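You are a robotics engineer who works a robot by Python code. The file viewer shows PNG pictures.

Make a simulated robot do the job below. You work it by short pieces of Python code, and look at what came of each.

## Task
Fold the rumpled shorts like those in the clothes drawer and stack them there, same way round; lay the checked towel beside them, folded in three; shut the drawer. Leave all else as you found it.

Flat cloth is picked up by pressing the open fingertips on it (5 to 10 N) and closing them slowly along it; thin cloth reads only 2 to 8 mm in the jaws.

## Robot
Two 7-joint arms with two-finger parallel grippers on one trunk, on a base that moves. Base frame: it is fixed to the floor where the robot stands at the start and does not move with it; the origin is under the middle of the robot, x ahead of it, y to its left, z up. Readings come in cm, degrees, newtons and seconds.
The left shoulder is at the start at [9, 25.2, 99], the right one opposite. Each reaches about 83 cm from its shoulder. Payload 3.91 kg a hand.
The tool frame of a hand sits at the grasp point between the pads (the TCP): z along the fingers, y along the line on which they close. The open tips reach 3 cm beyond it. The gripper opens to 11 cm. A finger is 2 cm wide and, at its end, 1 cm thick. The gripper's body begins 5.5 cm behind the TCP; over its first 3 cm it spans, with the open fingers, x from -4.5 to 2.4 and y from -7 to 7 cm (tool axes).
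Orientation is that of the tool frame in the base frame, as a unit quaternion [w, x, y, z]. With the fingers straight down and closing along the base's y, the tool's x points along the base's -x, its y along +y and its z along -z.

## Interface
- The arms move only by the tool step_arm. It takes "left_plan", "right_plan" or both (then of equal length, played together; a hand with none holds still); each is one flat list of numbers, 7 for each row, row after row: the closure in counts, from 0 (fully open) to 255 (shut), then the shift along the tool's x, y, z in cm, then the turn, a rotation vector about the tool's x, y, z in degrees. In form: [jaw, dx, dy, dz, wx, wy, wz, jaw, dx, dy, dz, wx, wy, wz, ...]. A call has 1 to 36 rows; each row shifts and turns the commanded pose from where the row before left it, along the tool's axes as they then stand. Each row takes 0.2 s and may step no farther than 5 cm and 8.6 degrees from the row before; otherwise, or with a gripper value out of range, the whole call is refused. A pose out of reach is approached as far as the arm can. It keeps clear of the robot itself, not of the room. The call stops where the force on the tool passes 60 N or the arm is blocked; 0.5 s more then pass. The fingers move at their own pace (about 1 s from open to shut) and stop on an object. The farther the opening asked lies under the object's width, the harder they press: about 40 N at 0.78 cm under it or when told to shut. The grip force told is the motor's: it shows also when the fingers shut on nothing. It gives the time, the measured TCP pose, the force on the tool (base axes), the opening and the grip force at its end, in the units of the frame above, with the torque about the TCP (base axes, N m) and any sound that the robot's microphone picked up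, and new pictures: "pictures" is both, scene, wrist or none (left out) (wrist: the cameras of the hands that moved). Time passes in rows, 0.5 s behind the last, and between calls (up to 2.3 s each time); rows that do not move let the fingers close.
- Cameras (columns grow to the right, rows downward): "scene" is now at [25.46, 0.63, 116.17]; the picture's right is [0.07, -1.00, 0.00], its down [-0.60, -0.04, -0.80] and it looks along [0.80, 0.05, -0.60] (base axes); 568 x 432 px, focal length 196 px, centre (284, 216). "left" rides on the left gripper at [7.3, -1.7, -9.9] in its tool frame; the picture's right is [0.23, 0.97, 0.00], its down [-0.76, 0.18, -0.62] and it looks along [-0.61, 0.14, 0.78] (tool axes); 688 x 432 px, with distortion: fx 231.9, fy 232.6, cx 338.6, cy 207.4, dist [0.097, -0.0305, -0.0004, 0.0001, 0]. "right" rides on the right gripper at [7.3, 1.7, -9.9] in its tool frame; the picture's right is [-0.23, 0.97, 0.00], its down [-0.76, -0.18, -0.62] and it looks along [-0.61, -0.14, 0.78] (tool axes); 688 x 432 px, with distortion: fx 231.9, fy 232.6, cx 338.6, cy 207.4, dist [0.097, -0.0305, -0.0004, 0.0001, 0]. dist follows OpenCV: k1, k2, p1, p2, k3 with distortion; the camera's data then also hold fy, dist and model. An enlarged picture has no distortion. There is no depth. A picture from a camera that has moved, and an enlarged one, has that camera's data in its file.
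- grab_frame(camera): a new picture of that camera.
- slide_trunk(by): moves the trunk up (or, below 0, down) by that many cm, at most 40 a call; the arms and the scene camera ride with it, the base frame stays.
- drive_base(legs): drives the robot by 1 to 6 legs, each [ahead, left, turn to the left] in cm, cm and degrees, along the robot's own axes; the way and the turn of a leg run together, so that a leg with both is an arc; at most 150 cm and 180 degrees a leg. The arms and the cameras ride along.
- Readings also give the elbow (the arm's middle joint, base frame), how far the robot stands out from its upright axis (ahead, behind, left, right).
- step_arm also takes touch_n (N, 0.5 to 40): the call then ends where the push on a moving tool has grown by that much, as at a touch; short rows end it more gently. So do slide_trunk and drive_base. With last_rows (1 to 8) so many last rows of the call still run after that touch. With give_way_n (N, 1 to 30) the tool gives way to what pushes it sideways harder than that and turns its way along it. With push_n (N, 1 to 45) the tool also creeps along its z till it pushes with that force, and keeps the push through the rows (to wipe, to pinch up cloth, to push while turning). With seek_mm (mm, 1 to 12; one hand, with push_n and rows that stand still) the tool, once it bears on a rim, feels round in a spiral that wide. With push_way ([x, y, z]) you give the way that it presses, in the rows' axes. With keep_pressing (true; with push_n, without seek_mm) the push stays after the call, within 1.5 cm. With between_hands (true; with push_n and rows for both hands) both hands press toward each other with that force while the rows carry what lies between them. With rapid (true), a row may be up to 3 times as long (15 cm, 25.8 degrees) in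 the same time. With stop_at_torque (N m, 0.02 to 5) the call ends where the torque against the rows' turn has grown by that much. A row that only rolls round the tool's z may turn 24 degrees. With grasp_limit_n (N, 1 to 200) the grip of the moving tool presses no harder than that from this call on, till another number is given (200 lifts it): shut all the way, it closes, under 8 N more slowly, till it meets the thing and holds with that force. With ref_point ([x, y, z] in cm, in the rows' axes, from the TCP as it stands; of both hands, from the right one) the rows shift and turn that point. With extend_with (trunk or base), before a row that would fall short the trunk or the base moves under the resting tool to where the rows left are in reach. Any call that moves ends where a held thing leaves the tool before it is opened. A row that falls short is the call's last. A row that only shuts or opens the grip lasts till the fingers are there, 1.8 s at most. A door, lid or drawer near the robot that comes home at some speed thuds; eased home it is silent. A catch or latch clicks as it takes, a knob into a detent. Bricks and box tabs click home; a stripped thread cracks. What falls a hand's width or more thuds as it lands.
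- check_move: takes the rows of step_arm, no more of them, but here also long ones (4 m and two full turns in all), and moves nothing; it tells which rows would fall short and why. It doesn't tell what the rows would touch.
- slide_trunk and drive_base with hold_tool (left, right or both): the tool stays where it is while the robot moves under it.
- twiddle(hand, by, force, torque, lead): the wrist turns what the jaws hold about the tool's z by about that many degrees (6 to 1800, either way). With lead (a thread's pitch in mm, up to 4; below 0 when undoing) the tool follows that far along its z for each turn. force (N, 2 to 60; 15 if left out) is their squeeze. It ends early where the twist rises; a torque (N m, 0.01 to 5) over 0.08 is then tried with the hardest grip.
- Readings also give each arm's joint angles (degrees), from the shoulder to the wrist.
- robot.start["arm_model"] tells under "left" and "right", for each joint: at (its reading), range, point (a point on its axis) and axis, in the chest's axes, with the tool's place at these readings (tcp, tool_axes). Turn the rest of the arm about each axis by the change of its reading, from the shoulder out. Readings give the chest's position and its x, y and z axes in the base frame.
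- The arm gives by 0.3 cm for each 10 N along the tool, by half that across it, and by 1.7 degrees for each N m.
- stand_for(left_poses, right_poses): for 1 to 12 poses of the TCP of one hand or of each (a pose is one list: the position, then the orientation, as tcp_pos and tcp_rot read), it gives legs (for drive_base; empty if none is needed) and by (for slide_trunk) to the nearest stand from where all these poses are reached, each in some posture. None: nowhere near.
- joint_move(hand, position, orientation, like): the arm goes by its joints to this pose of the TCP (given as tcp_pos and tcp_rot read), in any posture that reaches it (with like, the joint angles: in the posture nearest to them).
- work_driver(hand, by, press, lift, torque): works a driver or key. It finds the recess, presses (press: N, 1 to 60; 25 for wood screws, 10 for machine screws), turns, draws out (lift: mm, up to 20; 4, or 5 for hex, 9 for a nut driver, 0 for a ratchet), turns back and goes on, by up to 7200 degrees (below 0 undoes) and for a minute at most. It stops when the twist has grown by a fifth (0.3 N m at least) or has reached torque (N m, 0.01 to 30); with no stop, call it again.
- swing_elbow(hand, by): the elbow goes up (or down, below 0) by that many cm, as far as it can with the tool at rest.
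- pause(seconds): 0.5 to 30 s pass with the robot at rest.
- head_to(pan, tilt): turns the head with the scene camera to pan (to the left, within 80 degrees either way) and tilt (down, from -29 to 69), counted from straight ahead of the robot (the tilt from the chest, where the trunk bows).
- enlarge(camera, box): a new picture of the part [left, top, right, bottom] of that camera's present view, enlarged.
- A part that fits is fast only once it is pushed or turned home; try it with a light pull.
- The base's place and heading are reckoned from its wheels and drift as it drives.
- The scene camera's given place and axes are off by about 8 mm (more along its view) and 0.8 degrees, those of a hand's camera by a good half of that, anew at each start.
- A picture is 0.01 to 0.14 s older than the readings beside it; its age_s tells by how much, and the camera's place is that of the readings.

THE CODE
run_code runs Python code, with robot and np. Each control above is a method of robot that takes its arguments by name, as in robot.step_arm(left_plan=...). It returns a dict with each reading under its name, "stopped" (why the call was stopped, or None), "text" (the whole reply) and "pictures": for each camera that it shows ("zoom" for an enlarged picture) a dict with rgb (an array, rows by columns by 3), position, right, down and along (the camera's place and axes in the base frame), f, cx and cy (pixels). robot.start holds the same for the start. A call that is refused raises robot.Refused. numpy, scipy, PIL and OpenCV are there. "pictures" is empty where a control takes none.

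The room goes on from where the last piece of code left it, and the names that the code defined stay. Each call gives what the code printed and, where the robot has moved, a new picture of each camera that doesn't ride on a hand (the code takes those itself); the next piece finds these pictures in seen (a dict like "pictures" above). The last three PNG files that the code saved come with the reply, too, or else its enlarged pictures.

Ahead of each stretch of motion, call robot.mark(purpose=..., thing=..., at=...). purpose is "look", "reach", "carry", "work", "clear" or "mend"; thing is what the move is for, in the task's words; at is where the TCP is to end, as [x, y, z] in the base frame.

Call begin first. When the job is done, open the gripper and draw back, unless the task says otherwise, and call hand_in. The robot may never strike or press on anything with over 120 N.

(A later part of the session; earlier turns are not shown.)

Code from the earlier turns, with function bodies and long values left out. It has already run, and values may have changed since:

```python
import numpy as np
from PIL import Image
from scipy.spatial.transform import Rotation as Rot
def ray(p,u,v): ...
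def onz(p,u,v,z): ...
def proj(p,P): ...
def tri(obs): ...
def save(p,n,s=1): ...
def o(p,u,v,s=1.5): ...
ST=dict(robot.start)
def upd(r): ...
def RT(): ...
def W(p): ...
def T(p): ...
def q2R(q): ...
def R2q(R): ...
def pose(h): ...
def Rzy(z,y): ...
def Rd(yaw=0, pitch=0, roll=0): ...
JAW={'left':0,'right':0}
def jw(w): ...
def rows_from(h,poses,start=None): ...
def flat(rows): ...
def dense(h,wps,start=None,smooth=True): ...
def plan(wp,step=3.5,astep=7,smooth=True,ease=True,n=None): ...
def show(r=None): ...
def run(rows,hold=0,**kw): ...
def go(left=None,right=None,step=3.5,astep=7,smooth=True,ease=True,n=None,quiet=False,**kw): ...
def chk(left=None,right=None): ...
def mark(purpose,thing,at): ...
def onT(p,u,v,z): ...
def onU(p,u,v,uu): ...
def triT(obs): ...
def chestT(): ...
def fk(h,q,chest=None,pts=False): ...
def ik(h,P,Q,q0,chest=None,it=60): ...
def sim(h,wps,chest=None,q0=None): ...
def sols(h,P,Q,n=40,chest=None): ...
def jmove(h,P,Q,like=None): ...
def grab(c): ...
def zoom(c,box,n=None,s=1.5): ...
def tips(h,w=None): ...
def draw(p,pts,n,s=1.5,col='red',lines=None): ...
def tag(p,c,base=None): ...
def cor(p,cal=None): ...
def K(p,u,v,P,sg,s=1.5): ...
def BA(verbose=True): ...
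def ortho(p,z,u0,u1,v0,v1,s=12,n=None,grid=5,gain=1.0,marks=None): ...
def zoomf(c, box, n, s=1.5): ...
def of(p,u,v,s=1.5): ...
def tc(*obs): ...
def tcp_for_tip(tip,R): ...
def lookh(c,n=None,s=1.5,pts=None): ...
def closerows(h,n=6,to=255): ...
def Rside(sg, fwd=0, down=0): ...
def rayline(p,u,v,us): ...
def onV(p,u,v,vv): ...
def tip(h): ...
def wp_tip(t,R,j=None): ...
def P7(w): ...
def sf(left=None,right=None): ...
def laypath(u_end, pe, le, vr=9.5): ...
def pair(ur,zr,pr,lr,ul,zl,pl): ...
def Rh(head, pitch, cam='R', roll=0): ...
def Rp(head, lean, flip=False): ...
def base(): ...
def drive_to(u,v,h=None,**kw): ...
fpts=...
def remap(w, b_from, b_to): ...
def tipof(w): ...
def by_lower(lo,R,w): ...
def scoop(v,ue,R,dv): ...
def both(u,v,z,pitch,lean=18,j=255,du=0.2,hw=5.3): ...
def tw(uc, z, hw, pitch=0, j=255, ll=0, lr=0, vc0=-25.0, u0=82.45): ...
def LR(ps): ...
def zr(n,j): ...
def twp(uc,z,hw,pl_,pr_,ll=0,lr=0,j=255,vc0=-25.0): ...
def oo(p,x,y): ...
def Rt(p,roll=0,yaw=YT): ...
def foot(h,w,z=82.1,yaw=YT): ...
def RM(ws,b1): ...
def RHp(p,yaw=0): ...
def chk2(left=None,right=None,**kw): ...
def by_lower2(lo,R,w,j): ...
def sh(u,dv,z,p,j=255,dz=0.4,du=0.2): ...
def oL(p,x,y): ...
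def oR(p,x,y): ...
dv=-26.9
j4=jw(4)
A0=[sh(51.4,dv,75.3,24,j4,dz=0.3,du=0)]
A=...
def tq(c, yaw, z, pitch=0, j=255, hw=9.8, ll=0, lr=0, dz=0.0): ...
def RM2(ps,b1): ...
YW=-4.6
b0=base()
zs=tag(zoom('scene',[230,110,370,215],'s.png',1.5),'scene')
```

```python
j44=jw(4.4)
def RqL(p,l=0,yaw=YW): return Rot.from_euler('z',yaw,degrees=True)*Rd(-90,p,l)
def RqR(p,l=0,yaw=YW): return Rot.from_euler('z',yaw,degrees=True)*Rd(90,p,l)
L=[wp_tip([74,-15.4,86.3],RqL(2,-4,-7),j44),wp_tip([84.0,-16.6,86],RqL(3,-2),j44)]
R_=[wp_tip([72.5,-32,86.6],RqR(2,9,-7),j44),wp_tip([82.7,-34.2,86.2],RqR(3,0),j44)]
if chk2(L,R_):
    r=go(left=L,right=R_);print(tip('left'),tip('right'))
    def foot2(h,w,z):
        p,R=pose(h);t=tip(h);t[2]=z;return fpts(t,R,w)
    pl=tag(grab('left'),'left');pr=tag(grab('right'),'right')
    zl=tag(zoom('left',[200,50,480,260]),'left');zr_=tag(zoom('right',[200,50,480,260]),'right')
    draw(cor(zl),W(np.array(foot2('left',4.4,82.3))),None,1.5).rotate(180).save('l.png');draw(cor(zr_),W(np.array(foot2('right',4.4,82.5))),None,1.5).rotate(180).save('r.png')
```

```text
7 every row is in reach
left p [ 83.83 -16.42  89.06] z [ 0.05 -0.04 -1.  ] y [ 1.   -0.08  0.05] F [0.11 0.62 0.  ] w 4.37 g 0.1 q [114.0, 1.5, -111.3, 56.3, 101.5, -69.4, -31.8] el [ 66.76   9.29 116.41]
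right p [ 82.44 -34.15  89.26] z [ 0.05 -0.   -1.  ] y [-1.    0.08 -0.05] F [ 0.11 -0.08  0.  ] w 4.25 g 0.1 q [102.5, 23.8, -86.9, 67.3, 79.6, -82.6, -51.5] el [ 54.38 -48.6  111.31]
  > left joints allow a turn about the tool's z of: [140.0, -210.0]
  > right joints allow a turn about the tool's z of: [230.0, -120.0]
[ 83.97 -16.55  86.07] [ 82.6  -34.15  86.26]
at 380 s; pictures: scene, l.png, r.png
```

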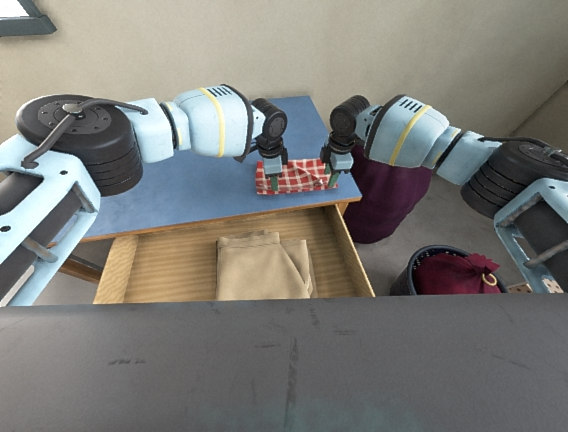

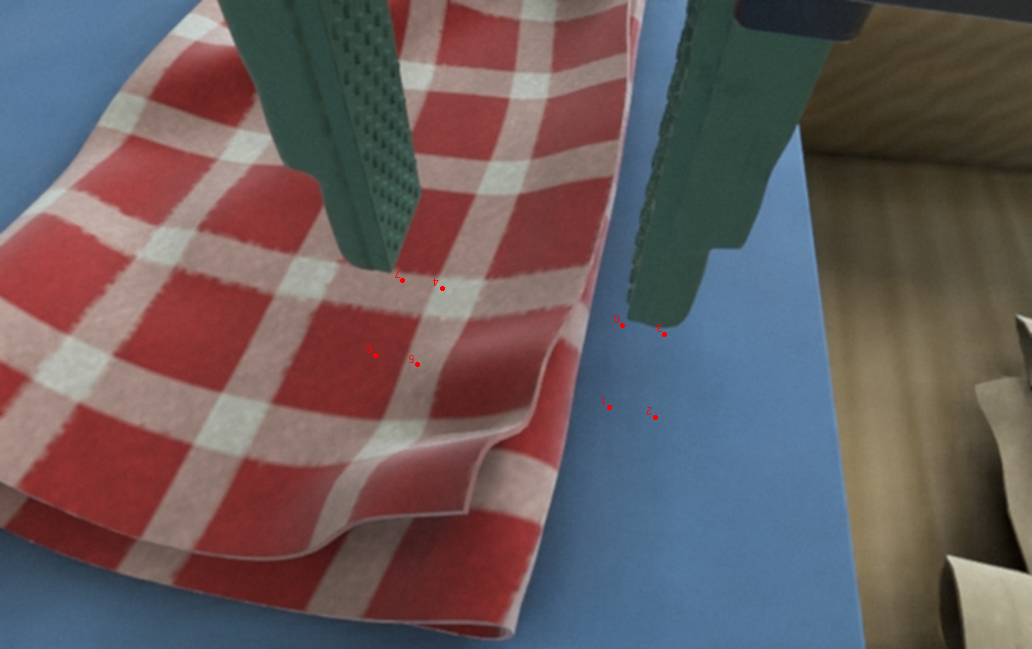

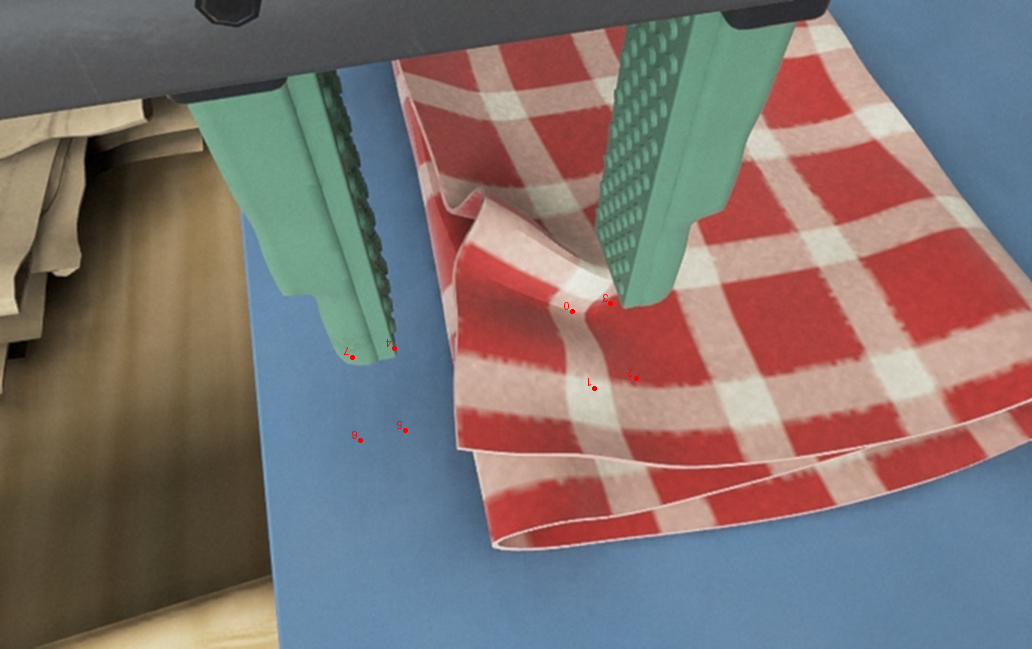

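```python
r=go(left=[wp_tip([84.3,-16.6,82.45],RqL(2,-2),j44)],right=[wp_tip([83.3,-34.3,82.65],RqR(2,0),j44)],step=1.3,quiet=True)
print(tip('left'),tip('right'),T(ST['left_ft_force']),T(ST['right_ft_force']))
mark('work','checked towel',[83.8,-25.7,85.5])
n=5
rows={'left':zr(2,j44)+[[j44,0.8/n,0,0,0,0,0]]*n,'right':zr(2,j44)+[[j44,1.4/n,0,0,0,0,0]]*n}
r=run(rows,push_n=3);show(r);print(tip('left'),tip('right'))
pl=lookh('left');pr=lookh('right');zoom('scene',[240,140,360,215],'s.png',1.5);
```

```text
[ 84.25 -16.62  82.43] [ 83.34 -34.38  82.68] [-0.09  0.59  0.2 ] [ 0.31 -0.05 -0.1 ]
left p [ 84.27 -15.73  85.  ] z [ 0.04 -0.03 -1.  ] y [ 1.   -0.08  0.04] F [-0.47 -1.59  2.7 ] w 4.37 g 0.1 q [109.1, 0.3, -111.4, 51.2, 99.5, -68.0, -34.3] el [ 66.35   8.63 113.59]
right p [ 83.16 -35.55  85.3 ] z [ 0.04 -0.   -1.  ] y [-1.    0.08 -0.04] F [0.58 2.21 3.5 ] w 4.29 g 0.2 q [99.0, 22.0, -86.9, 60.3, 78.3, -79.6, -56.5] el [ 54.41 -47.6  109.31]
  > left joints allow a turn about the tool's z of: [130.0, -210.0]
  > right joints allow a turn about the tool's z of: [230.0, -110.0]
[ 84.38 -15.83  82.  ] [ 83.28 -35.57  82.3 ]
at 383 s; pictures: scene, l.png, r.png, s.png
```

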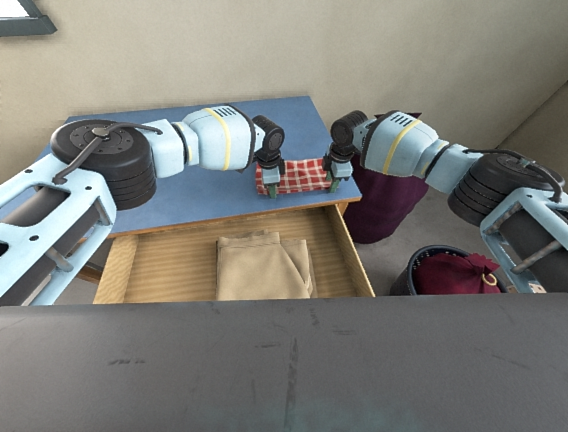

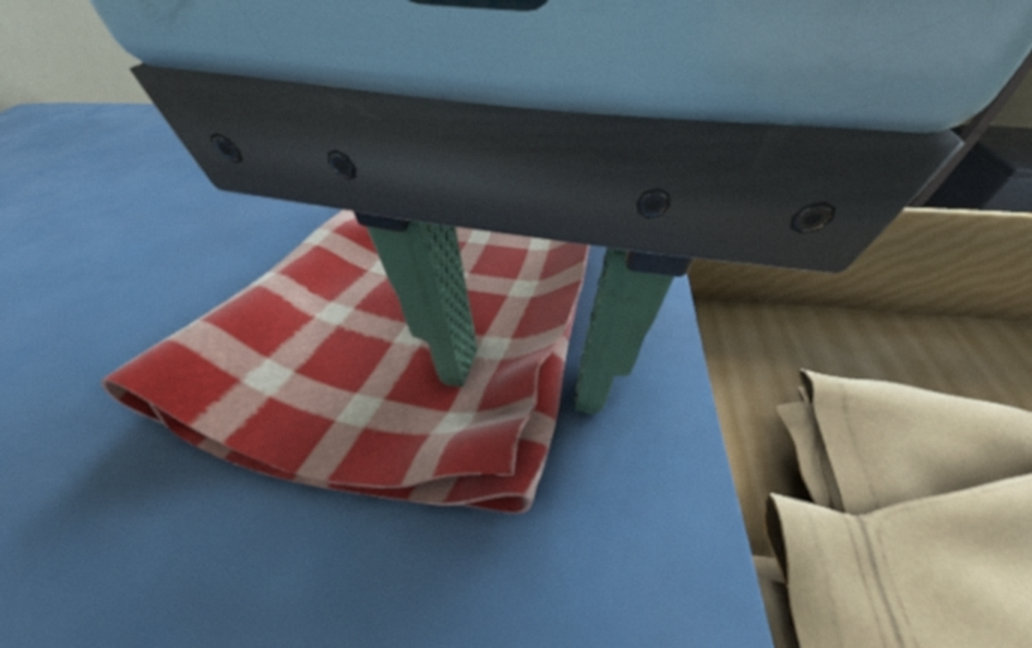

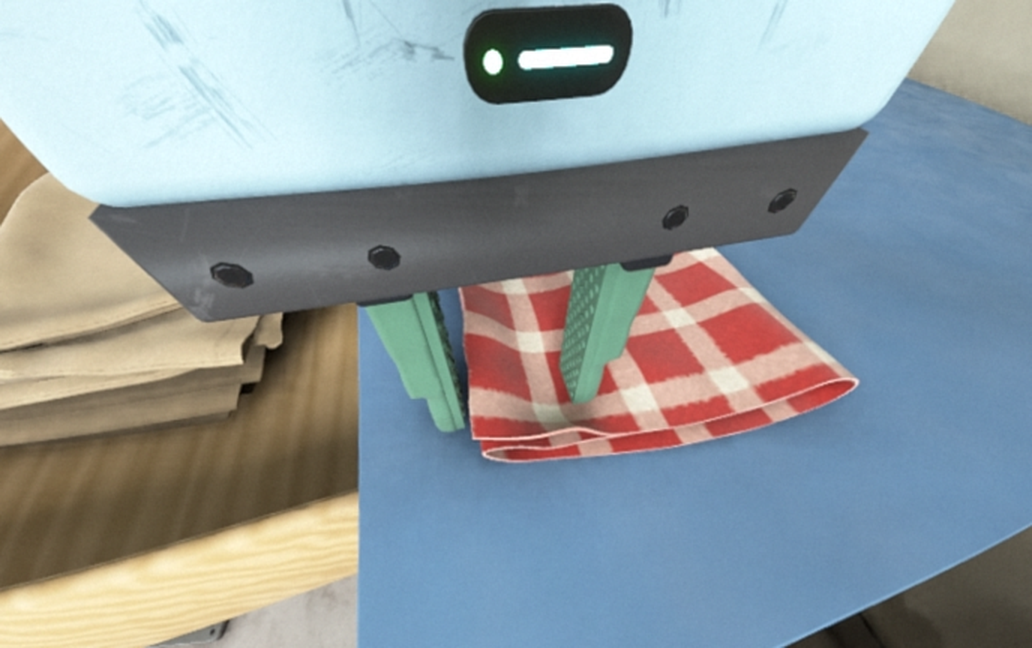

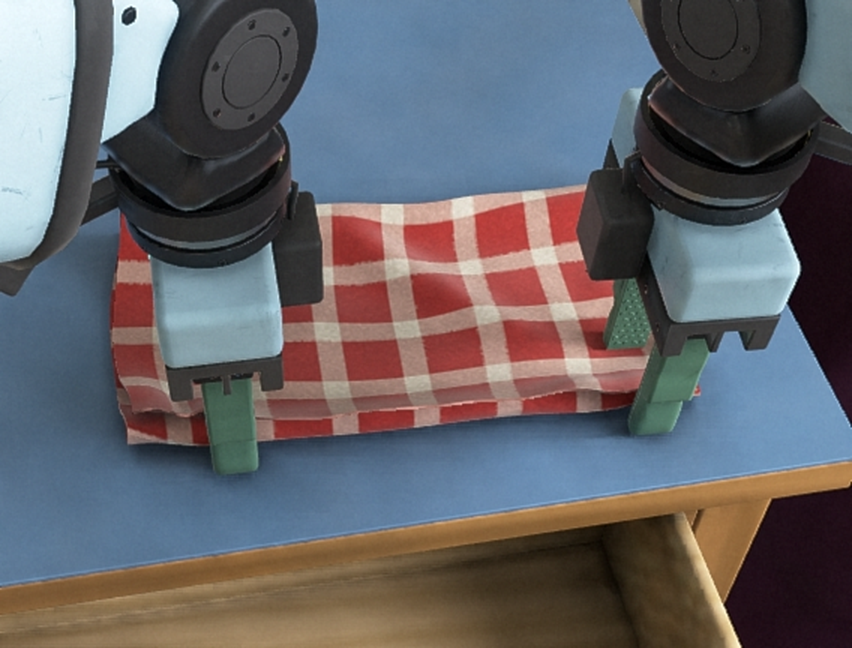

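```python
e=np.array([np.cos(np.radians(YW)),np.sin(np.radians(YW)),0])
tl,tr=tip('left'),tip('right')
L=[wp_tip(tl+0.95*e,RqL(4,-2),jw(2.4)),wp_tip(tl+1.85*e,RqL(8,-2),jw(0.5))]
R_=[wp_tip(tr+0.95*e,RqR(4,0),jw(2.4)),wp_tip(tr+1.85*e,RqR(8,0),jw(0.5))]
rows=plan({'left':L,'right':R_},n=8,ease=False)
for h in rows:
    for i,a in enumerate(rows[h]): a[0]=float(round(j44+(jw(0.5)-j44)*(i+1)/8))
    rows[h]=zr(1,j44)+rows[h]+zr(3,255)
print(np.round(rows['left'],2))
r=run(rows,push_n=6);show(r);print(tip('left'),tip('right'))
zl=tag(zoom('left',[230,90,450,260]),'left');zr_=tag(zoom('right',[230,90,450,260]),'right')
draw(cor(zl),None,None,1.4).rotate(180).save('l.png');draw(cor(zr_),None,None,1.4).rotate(180).save('r.png');zoom('scene',[240,140,360,215],'s.png',1.5);
```

```text
[[153.     0.     0.     0.     0.     0.     0.  ]
 [164.     0.01   0.41   0.02  -0.71  -0.09   0.09]
 [176.     0.     0.34   0.02  -0.71  -0.09   0.09]
 [187.     0.     0.21   0.02  -0.72  -0.04   0.05]
 [198.     0.     0.18   0.02  -0.72  -0.     0.03]
 [209.     0.     0.16   0.02  -0.72   0.     0.03]
 [220.     0.     0.13   0.02  -0.72   0.     0.03]
 [232.     0.     0.08   0.01  -0.72  -0.     0.03]
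 [243.    -0.     0.03   0.01  -0.72   0.     0.03]
 [255.     0.     0.     0.     0.     0.     0.  ]
 [255.     0.     0.     0.     0.     0.     0.  ]
 [255.     0.     0.     0.     0.     0.     0.  ]]
left p [ 85.9  -15.95  85.48] z [ 0.14 -0.05 -0.99] y [ 0.99 -0.08  0.14] F [ 1.09 -1.86  8.1 ] w 0.3 g 40.3 q [110.0, 0.9, -112.2, 53.1, 95.0, -63.7, -31.6] el [ 66.49   9.02 113.99]
right p [ 84.73 -35.62  85.64] z [ 0.14 -0.01 -0.99] y [-0.99  0.08 -0.14] F [1.28 4.24 7.  ] w 0.37 g 40.2 q [98.8, 22.7, -86.5, 61.8, 74.6, -75.0, -54.7] el [ 54.28 -47.93 109.29]
  > left joints allow a turn about the tool's z of: [140.0, -200.0]
  > right joints allow a turn about the tool's z of: [230.0, -110.0]
[ 86.32 -16.12  82.51] [ 85.16 -35.64  82.67]
at 386 s; pictures: scene, l.png, r.png, s.png
```

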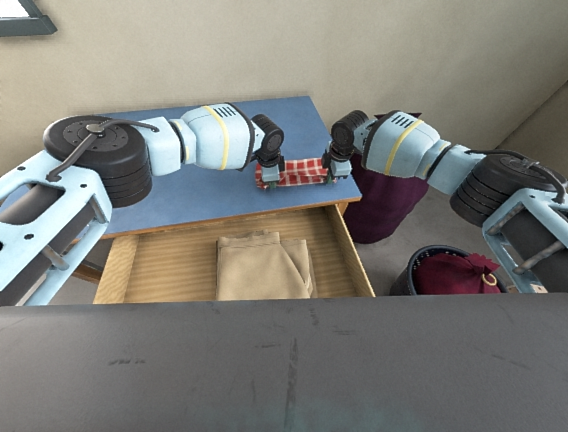

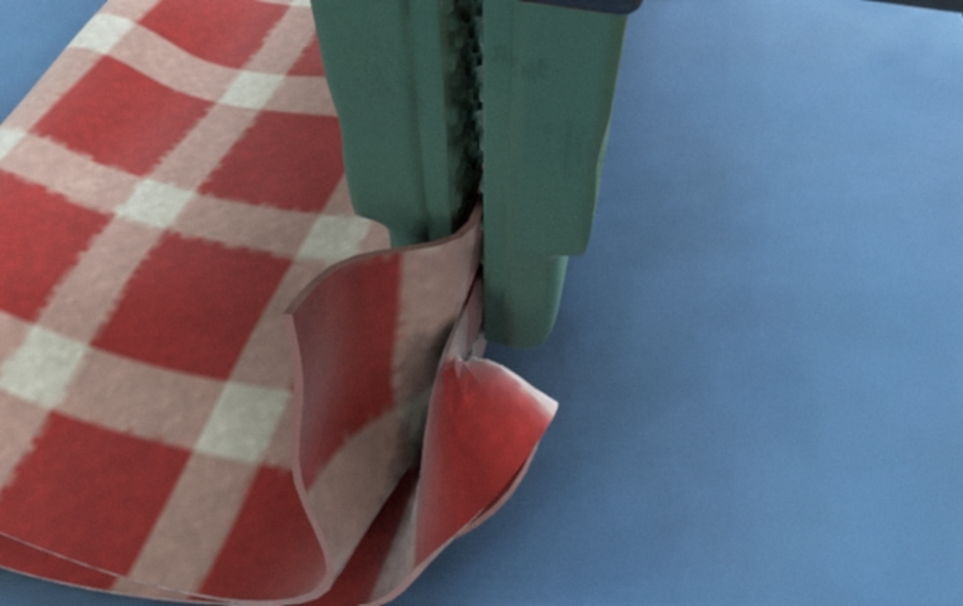

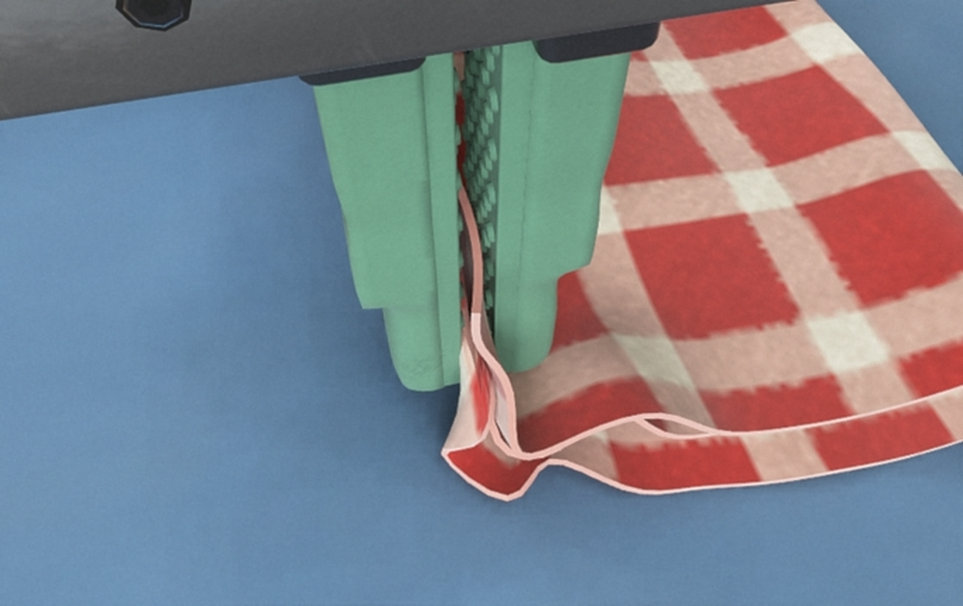

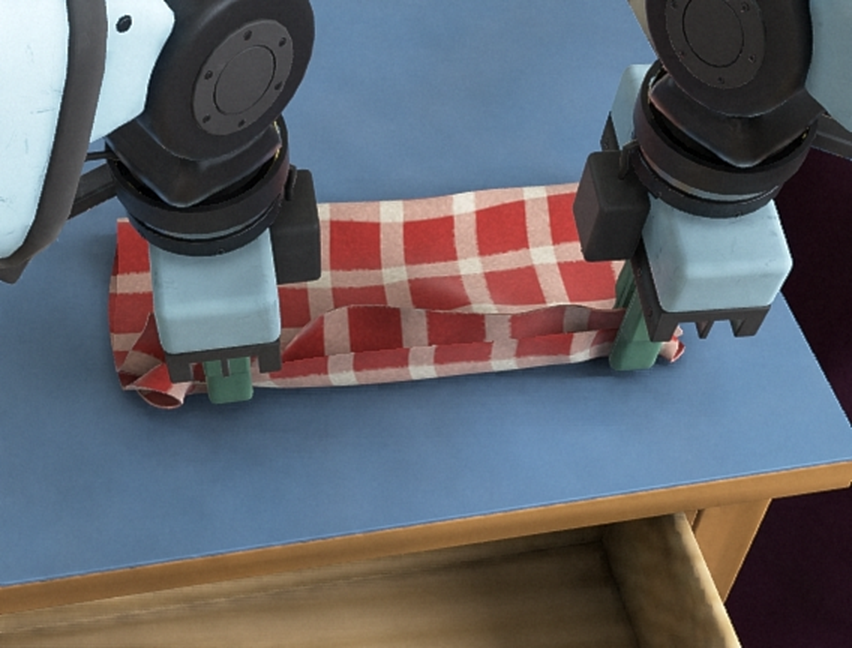

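```python
JAW['left']=JAW['right']=255
tl,tr=tip('left'),tip('right');c0=(tl+tr)/2;d=tl-tr;hw0=np.hypot(d[0],d[1])/2;yw0=np.degrees(np.arctan2(d[1],d[0]))-90;print(c0,hw0,yw0)
b0=base();bq=np.array([24.4,-4.0,28])
def tq2(c,yaw,z,p,j=255,lr=0,dz=0.2): return tq(c,yaw,z,p,j,hw0,-2,lr,dz)
T1=[tq2(c0[:2]+[-0.6,0],yw0,86.5,10),tq2(c0[:2]+[-2.5,0.5],yw0+2,93,10),tq2((76,-22.5),8,96.5,10),tq2((68,-18),22,96,10,lr=-3)]
T2=[tq2((61.8,24),78,91,10,lr=-7),tq2((61,28.3),90,84,10,lr=-9)]
T3=[tq2((61,27.5),90,80,10,lr=-9),tq2((61,23),90,78.8,10,lr=-9),tq2((61,19),90,75.8,10,lr=-9),tq2((61,15.3),90,71.3,12,lr=-9),tq2((61,9.5),90,71,0,jw(2.4),lr=-9),tq2((60,10),90,84,0,jw(2.4),lr=-9)]
print([np.round(tipof(remap(w,b0,bq)),1) for w in T1[-1]])
chk2(**LR(T1),step=3);chk(**LR(T1+RM2(T2+T3,bq)))
# lowest point of the far (right) hand's camera and its body
cam=np.array([[7.3,1.7,-9.9]])+np.array([a*2.2*np.array([-0.23,0.97,0])+b*2.2*np.array([-0.76,-0.18,-0.62])-c*np.array([-0.61,-0.14,0.78]) for a in(-1,1) for b in(-1,1) for c in(-0.3,3.5)])
for p in T3:
    P,R,_=p[1];X=P+R.apply(cam);print('cam z min %.1f  u %.1f..%.1f'%(X[:,2].min(),X[:,0].min(),X[:,0].max()),np.round(tipof(p[1]),1),np.round(tipof(p[0]),1))
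```

```text
[ 85.74 -25.88  82.59] 9.780591733576834 -3.412091439950487
[array([56.9, 19.2, 96. ]), array([73.9,  9.4, 96.2])]
12 every row is in reach
every row is in reach
cam z min 91.7  u 73.5..80.0 [70.8 27.5 80.2] [51.2 27.5 80. ]
cam z min 90.5  u 73.5..80.0 [70.8 23.  79. ] [51.2 23.  78.8]
cam z min 87.5  u 73.5..80.0 [70.8 19.  76. ] [51.2 19.  75.8]
cam z min 82.8  u 73.5..80.0 [70.8 15.3 71.5] [51.2 15.3 71.3]
cam z min 83.7  u 73.5..80.0 [70.8  9.5 71.2] [51.2  9.5 71. ]
cam z min 96.7  u 72.5..79.0 [69.8 10.  84.2] [50.2 10.  84. ]
at 386 s; pictures: scene
```

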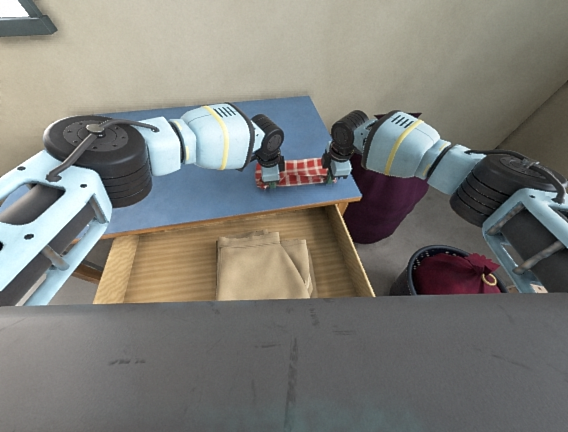

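```python
mark('carry','checked towel',[61,15.3,74.5])
r=go(**LR(T1),step=2.6,astep=6,quiet=True);print(r['stopped'],ST['left_gripper_width'],ST['right_gripper_width'])
if not r['stopped'] and min(ST['left_gripper_width'],ST['right_gripper_width'])>0.2:
    drive_to(*bq);b0=base()
    T2=[tq2((61.8,24),78,91,10,lr=-8),tq2((61,28.3),90,84.5,10,lr=-11)]
    if chk2(**LR(T2),step=2.8,astep=6):
        r=go(**LR(T2),step=2.8,astep=6);print(tip('left'),tip('right'))
pl=lookh('left');pr=lookh('right');zs=tag(zoom('scene',[210,150,420,308],'s.png',1.6),'scene')
```

```text
None 0.3 0.3
left p [56.96 18.15 98.7 ] z [ 0.11  0.14 -0.98] y [0.51 0.84 0.17] F [-0.33  0.15  0.1 ] w 0.3 g 39.6 q [135.2, 16.7, -111.5, 119.4, 93.2, -72.6, 40.7] el [ 41.73  41.2  128.61]
right p [73.95  8.19 98.81] z [ 0.13  0.11 -0.99] y [-0.51 -0.85 -0.16] F [ 0.17  0.23 -0.1 ] w 0.3 g 39.5 q [108.6, 33.7, -84.2, 107.3, 78.9, -89.3, -48.3] el [ 74.21 -24.58 115.42]
base [24.66 -4.12 27.5 ]
10 every row is in reach
left p [51.15 27.69 87.51] z [ 0.04  0.17 -0.98] y [-0.    0.98  0.17] F [-0.52  0.12  0.2 ] w 0.3 g 39.9 q [124.9, 30.1, -125.3, 125.3, 75.0, -68.8, 69.5] el [ 37.31  47.53 121.9 ]
right p [70.26 27.81 87.57] z [ 0.19  0.17 -0.97] y [-0.   -0.98 -0.18] F [ 0.31  0.65 -0.2 ] w 0.3 g 40.3 q [101.1, -0.4, -93.5, 69.8, 66.9, -74.8, -77.8] el [ 68.16  -5.97 110.29]
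  > left joints allow a turn about the tool's z of: [240.0, -110.0]
  > right joints allow a turn about the tool's z of: [280.0, -90.0]
[51.27 28.21 84.56] [70.84 28.33 84.67]
at 395 s; pictures: scene, l.png, r.png, s.png
```

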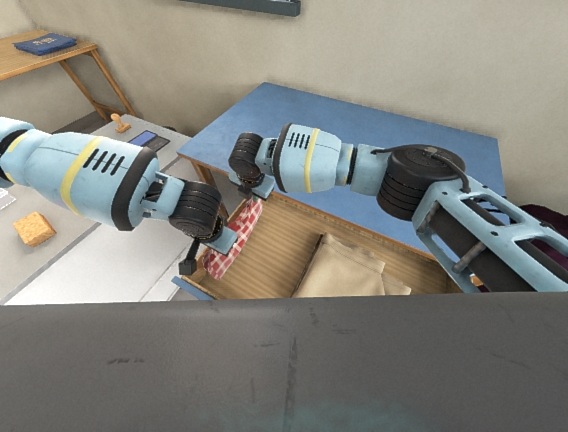

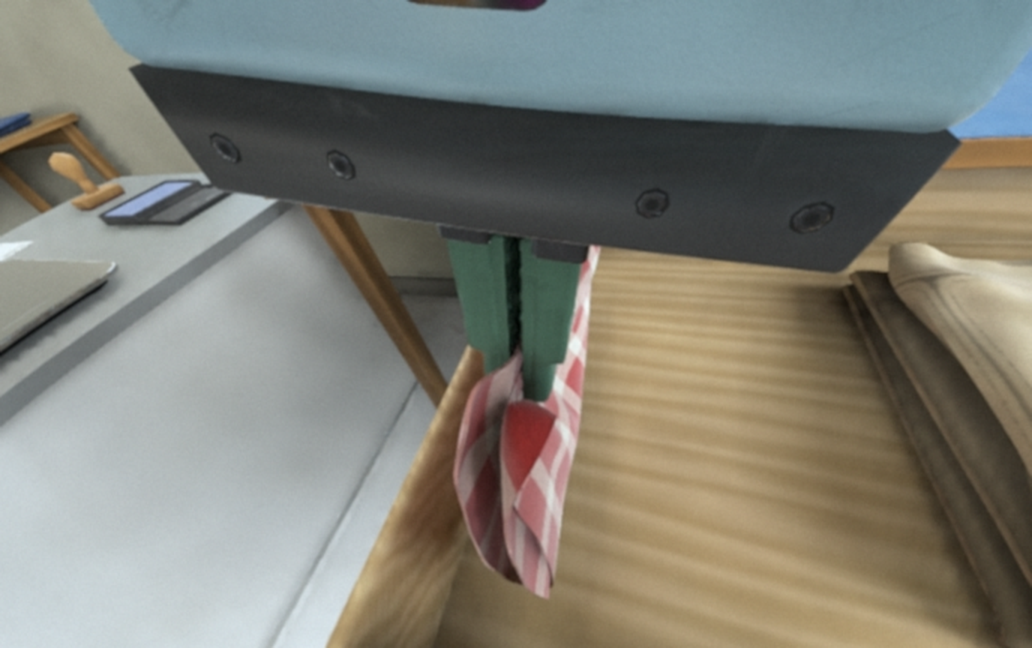

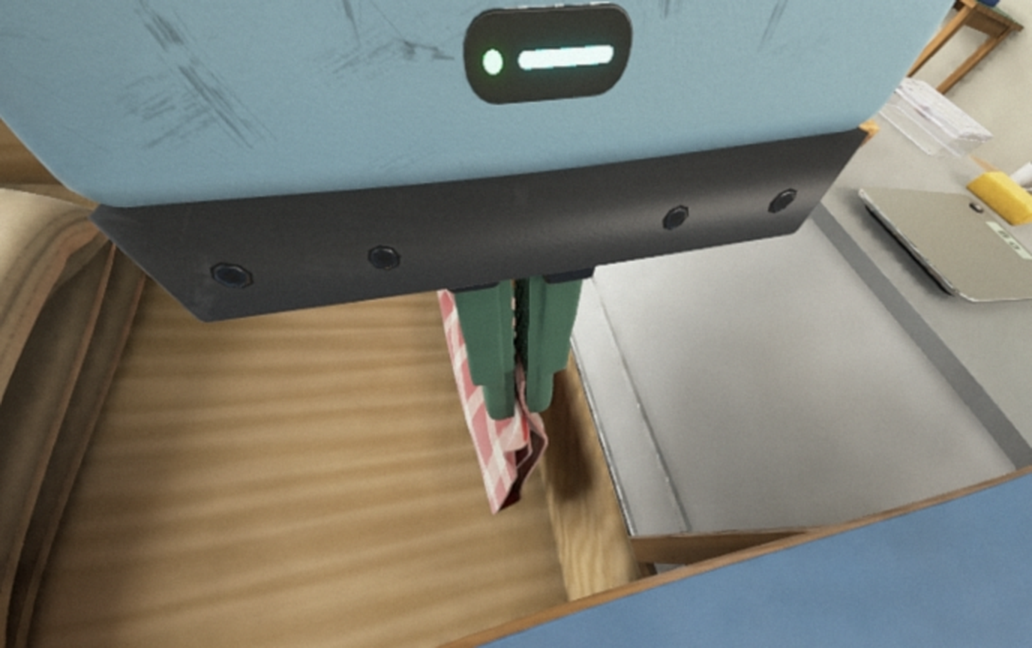

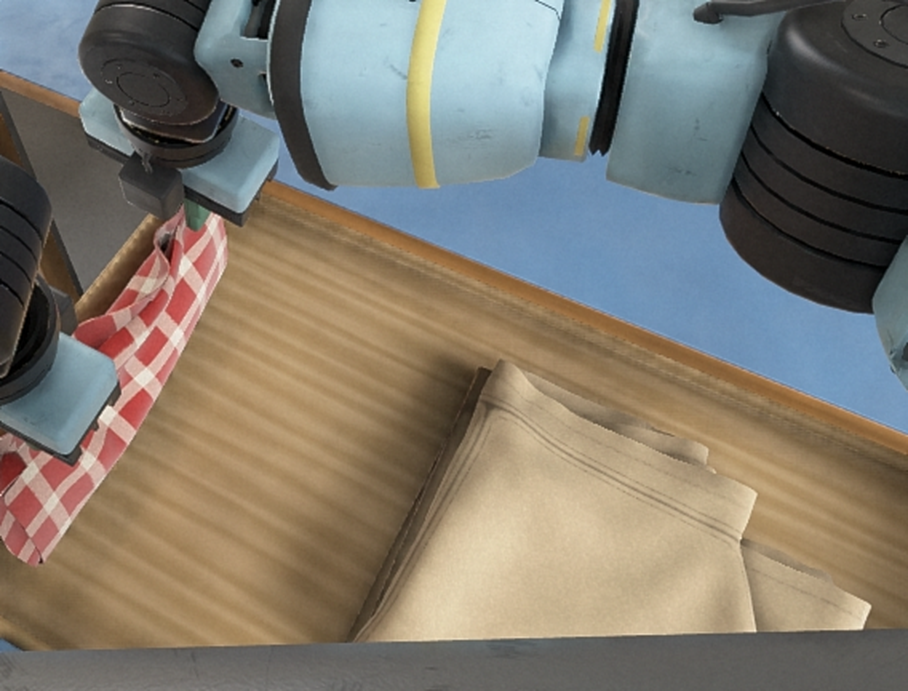

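```python
print('bottom near',tc(oo(pl,547,597),o(zs,40,563,1.6)))
print('bottom far',tc(oo(pr,495,513),o(zs,227,258,1.6)))
print('stack far-left lower corner',tc(oo(pl,843,288),o(zs,478,370,1.6)),'upper',tc(oo(pl,853,272),o(zs,482,368,1.6)))
print('stack edge on floor',onT(cor(pl),*oo(pl,1000,640)[1:],69.5),onT(cor(pr),*oo(pr,40,625)[1:],69.5),onT(cor(pr),*oo(pr,140,285)[1:],69.5))
print('wall foot',onT(cor(pl),*oo(pl,437,640)[1:],69.3),onT(cor(pr),*oo(pr,566,598)[1:],69.3))
print('table edge',onT(cor(pr),*oo(pr,600,600)[1:],81.85),onT(cor(pr),*oo(pr,900,508)[1:],81.85),onT(cor(zs),600/1.6,305/1.6,81.85))
z1=zoom('left',[260,20,420,220]);Image.fromarray(z1['rgb']).rotate(180).resize((1032,648)).save('l.png')
z2=zoom('right',[270,60,430,250]);Image.fromarray(z2['rgb']).rotate(180).resize((1032,648)).save('r.png');zoom('scene',[190,190,290,290],'s.png',1.6);
```

```text
bottom near (array([46.05, 27.59, 71.94]), array([0.25, 0.25]))
bottom far (array([74.66, 28.57, 72.91]), array([0.06, 0.06]))
stack far-left lower corner (array([75.65,  5.07, 69.54]), array([0.41, 0.41])) upper (array([75.29,  4.98, 71.34]), array([0.05, 0.05]))
stack edge on floor [49.01  5.95 69.5 ] [74.32  5.24 69.5 ] [52.75  5.38 69.5 ]
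wall foot [42.89 33.94 69.3 ] [80.46 33.08 69.3 ]
table edge [78.63 30.75 81.85] [78.74 48.01 81.85] [77.85 -1.15 81.85]
at 395 s; pictures: l.png, r.png, s.png
```

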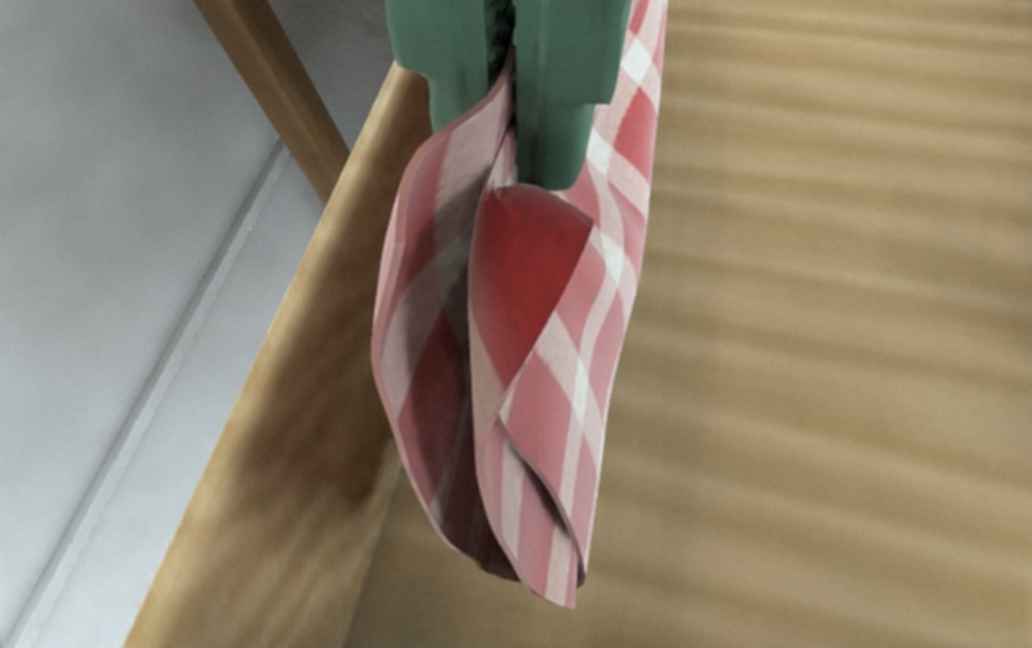

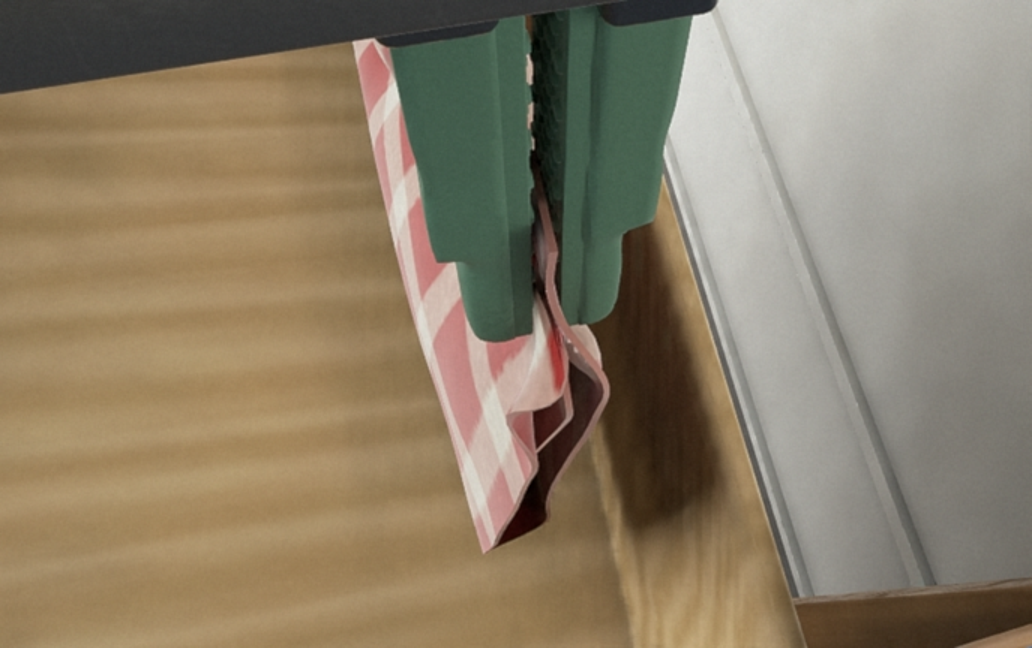

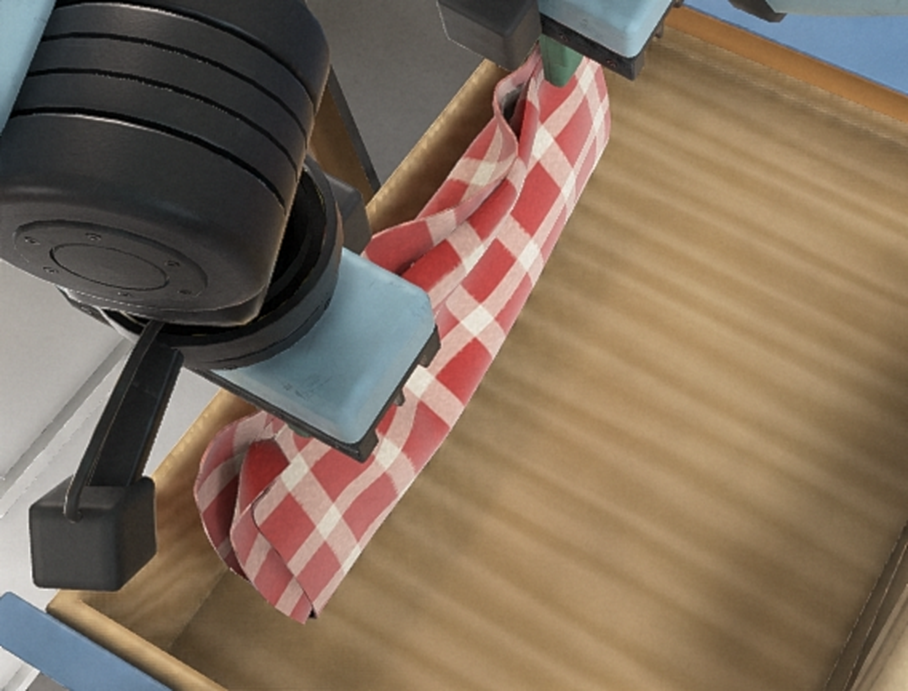

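```python
uc=61.8
T3=[tq2((uc,28.0),90,81,10,lr=-11),tq2((uc,24),90,79.9,10,lr=-11),tq2((uc,19.5),90,76.6,11,lr=-11),tq2((uc,15.3),90,71.6,13,lr=-11)]
if chk2(**LR(T3),step=1.5):
    r=go(**LR(T3),step=1.5);print(tip('left'),tip('right'))
pl=lookh('left');pr=lookh('right');zs=tag(zoom('scene',[190,190,350,310],'s.png',1.6),'scene')
```

```text
15 every row is in reach
left p [51.81 14.71 74.53] z [ 0.04  0.22 -0.97] y [0.01 0.97 0.22] F [-0.59 -0.09  0.  ] w 0.3 g 40.3 q [104.2, 3.1, -127.9, 107.5, 64.1, -70.1, 87.6] el [ 46.91  35.5  110.62]
right p [70.94 14.63 74.73] z [ 0.19  0.21 -0.96] y [-0.   -0.98 -0.21] F [ 0.31  0.65 -0.1 ] w 0.3 g 40.0 q [89.6, 19.9, -101.9, 88.9, 52.3, -62.0, -70.2] el [ 70.9  -17.91 104.13]
  > left joints allow a turn about the tool's z of: [270.0, -160.0]
  > right joints allow a turn about the tool's z of: [300.0, -120.0]
[51.92 15.38 71.61] [71.51 15.26 71.85]
at 399 s; pictures: scene, l.png, r.png, s.png
```

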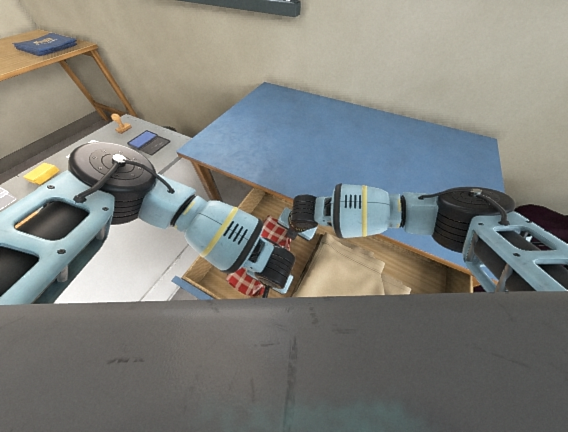

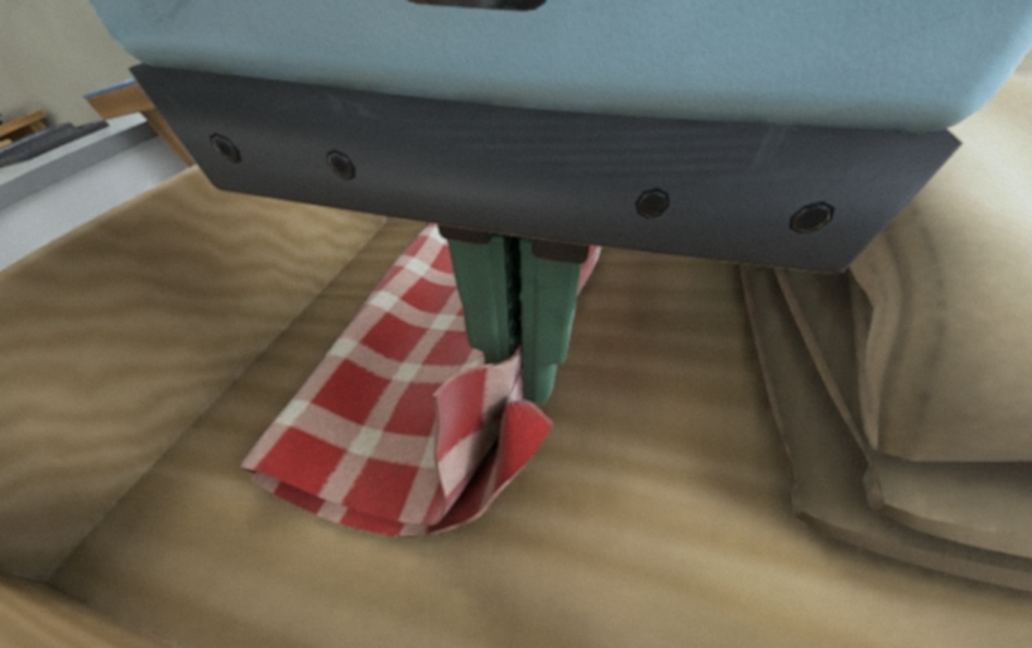

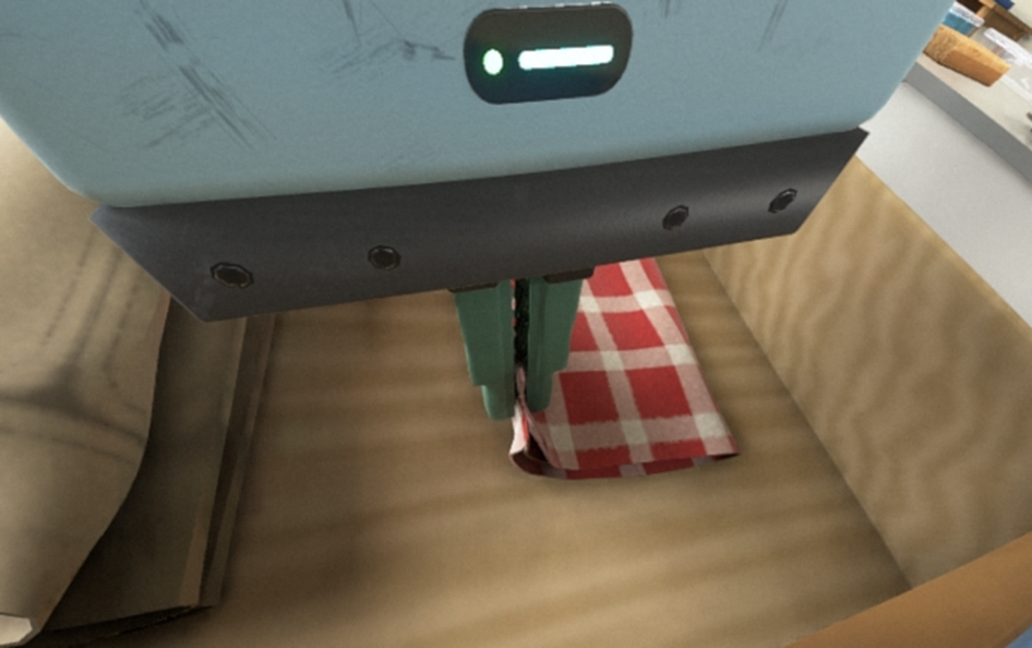

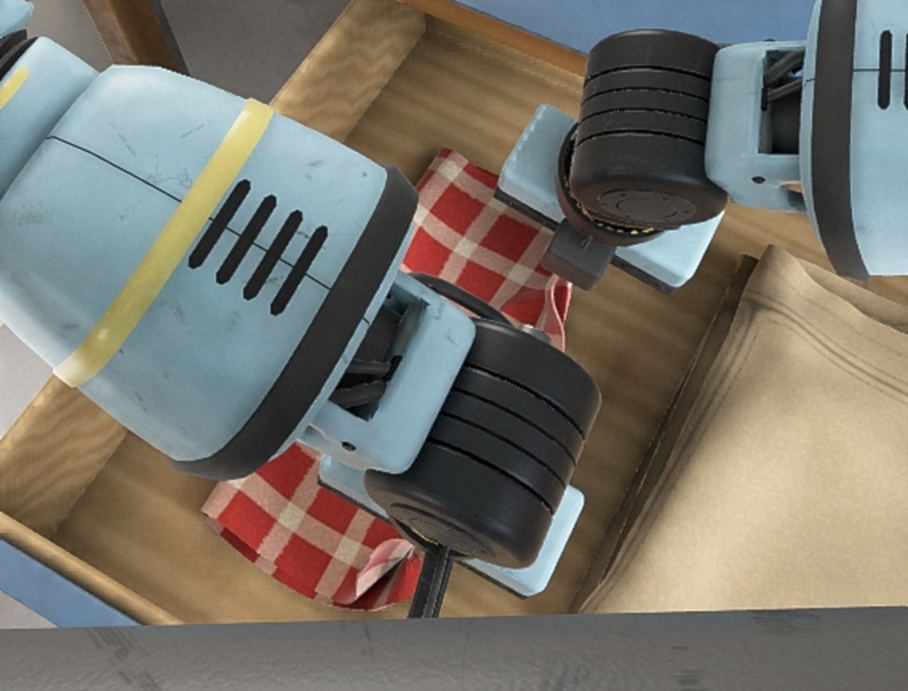

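```python
j24=jw(2.4)
def tq3(v,z,pl_,pr_,j,lr=-11,u=uc): return tq2((u,v),90,z,pl_,j,lr)[0],tq2((u,v),90,z,pr_,j,lr,0.3)[1]
A0=[tq3(14.9,71.2,18,13,j24)]
A=[tq3(12.5,70.7,12,8,j24),tq3(9.7,70.4,2,2,j24),tq3(9.4,73,0,0,j24),tq3(10,79,0,0,j24),tq3(10,85,0,0,j24,-6,60.5)]
for p in A0+A:
    P,R,_=p[1];X=P+R.apply(cam);print('cam z min %.1f'%X[:,2].min(),end='; ')
mark('clear','checked towel',[60.5,10,88])
if chk2(**LR(A0+A),step=1.3):
    r=go(**LR(A0),n=3,ease=False,quiet=True);print(r['stopped'])
    r=go(**LR(A),step=1.3,astep=6);print(tip('left'),tip('right'))
pl=lookh('left');pr=lookh('right');zs=tag(zoom('scene',[190,190,350,310],'s.png',1.6),'scene')
```

```text
cam z min 82.9; cam z min 83.0; cam z min 83.2; cam z min 86.0; cam z min 92.0; cam z min 97.4; 18 every row is in reach
None
left p [50.58 10.04 87.99] z [ 0.04 -0.   -1.  ] y [ 0.  1. -0.] F [-0.37  0.45  0.1 ] w 2.44 g 0.1 q [115.7, 9.5, -112.4, 123.9, 77.1, -70.3, 89.1] el [ 45.93  38.69 117.8 ]
right p [70.01  9.87 88.3 ] z [ 0.1   0.01 -0.99] y [ 0.   -1.   -0.01] F [0.17 0.23 0.1 ] w 2.41 g 0.0 q [103.5, 26.1, -95.9, 103.5, 73.5, -83.5, -73.4] el [ 73.58 -20.32 111.9 ]
  > left joints allow a turn about the tool's z of: [260.0, -90.0]
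  > right joints allow a turn about the tool's z of: [260.0, -100.0]
[50.7  10.03 84.99] [70.32  9.89 85.32]
at 404 s; pictures: scene, l.png, r.png, s.png
```

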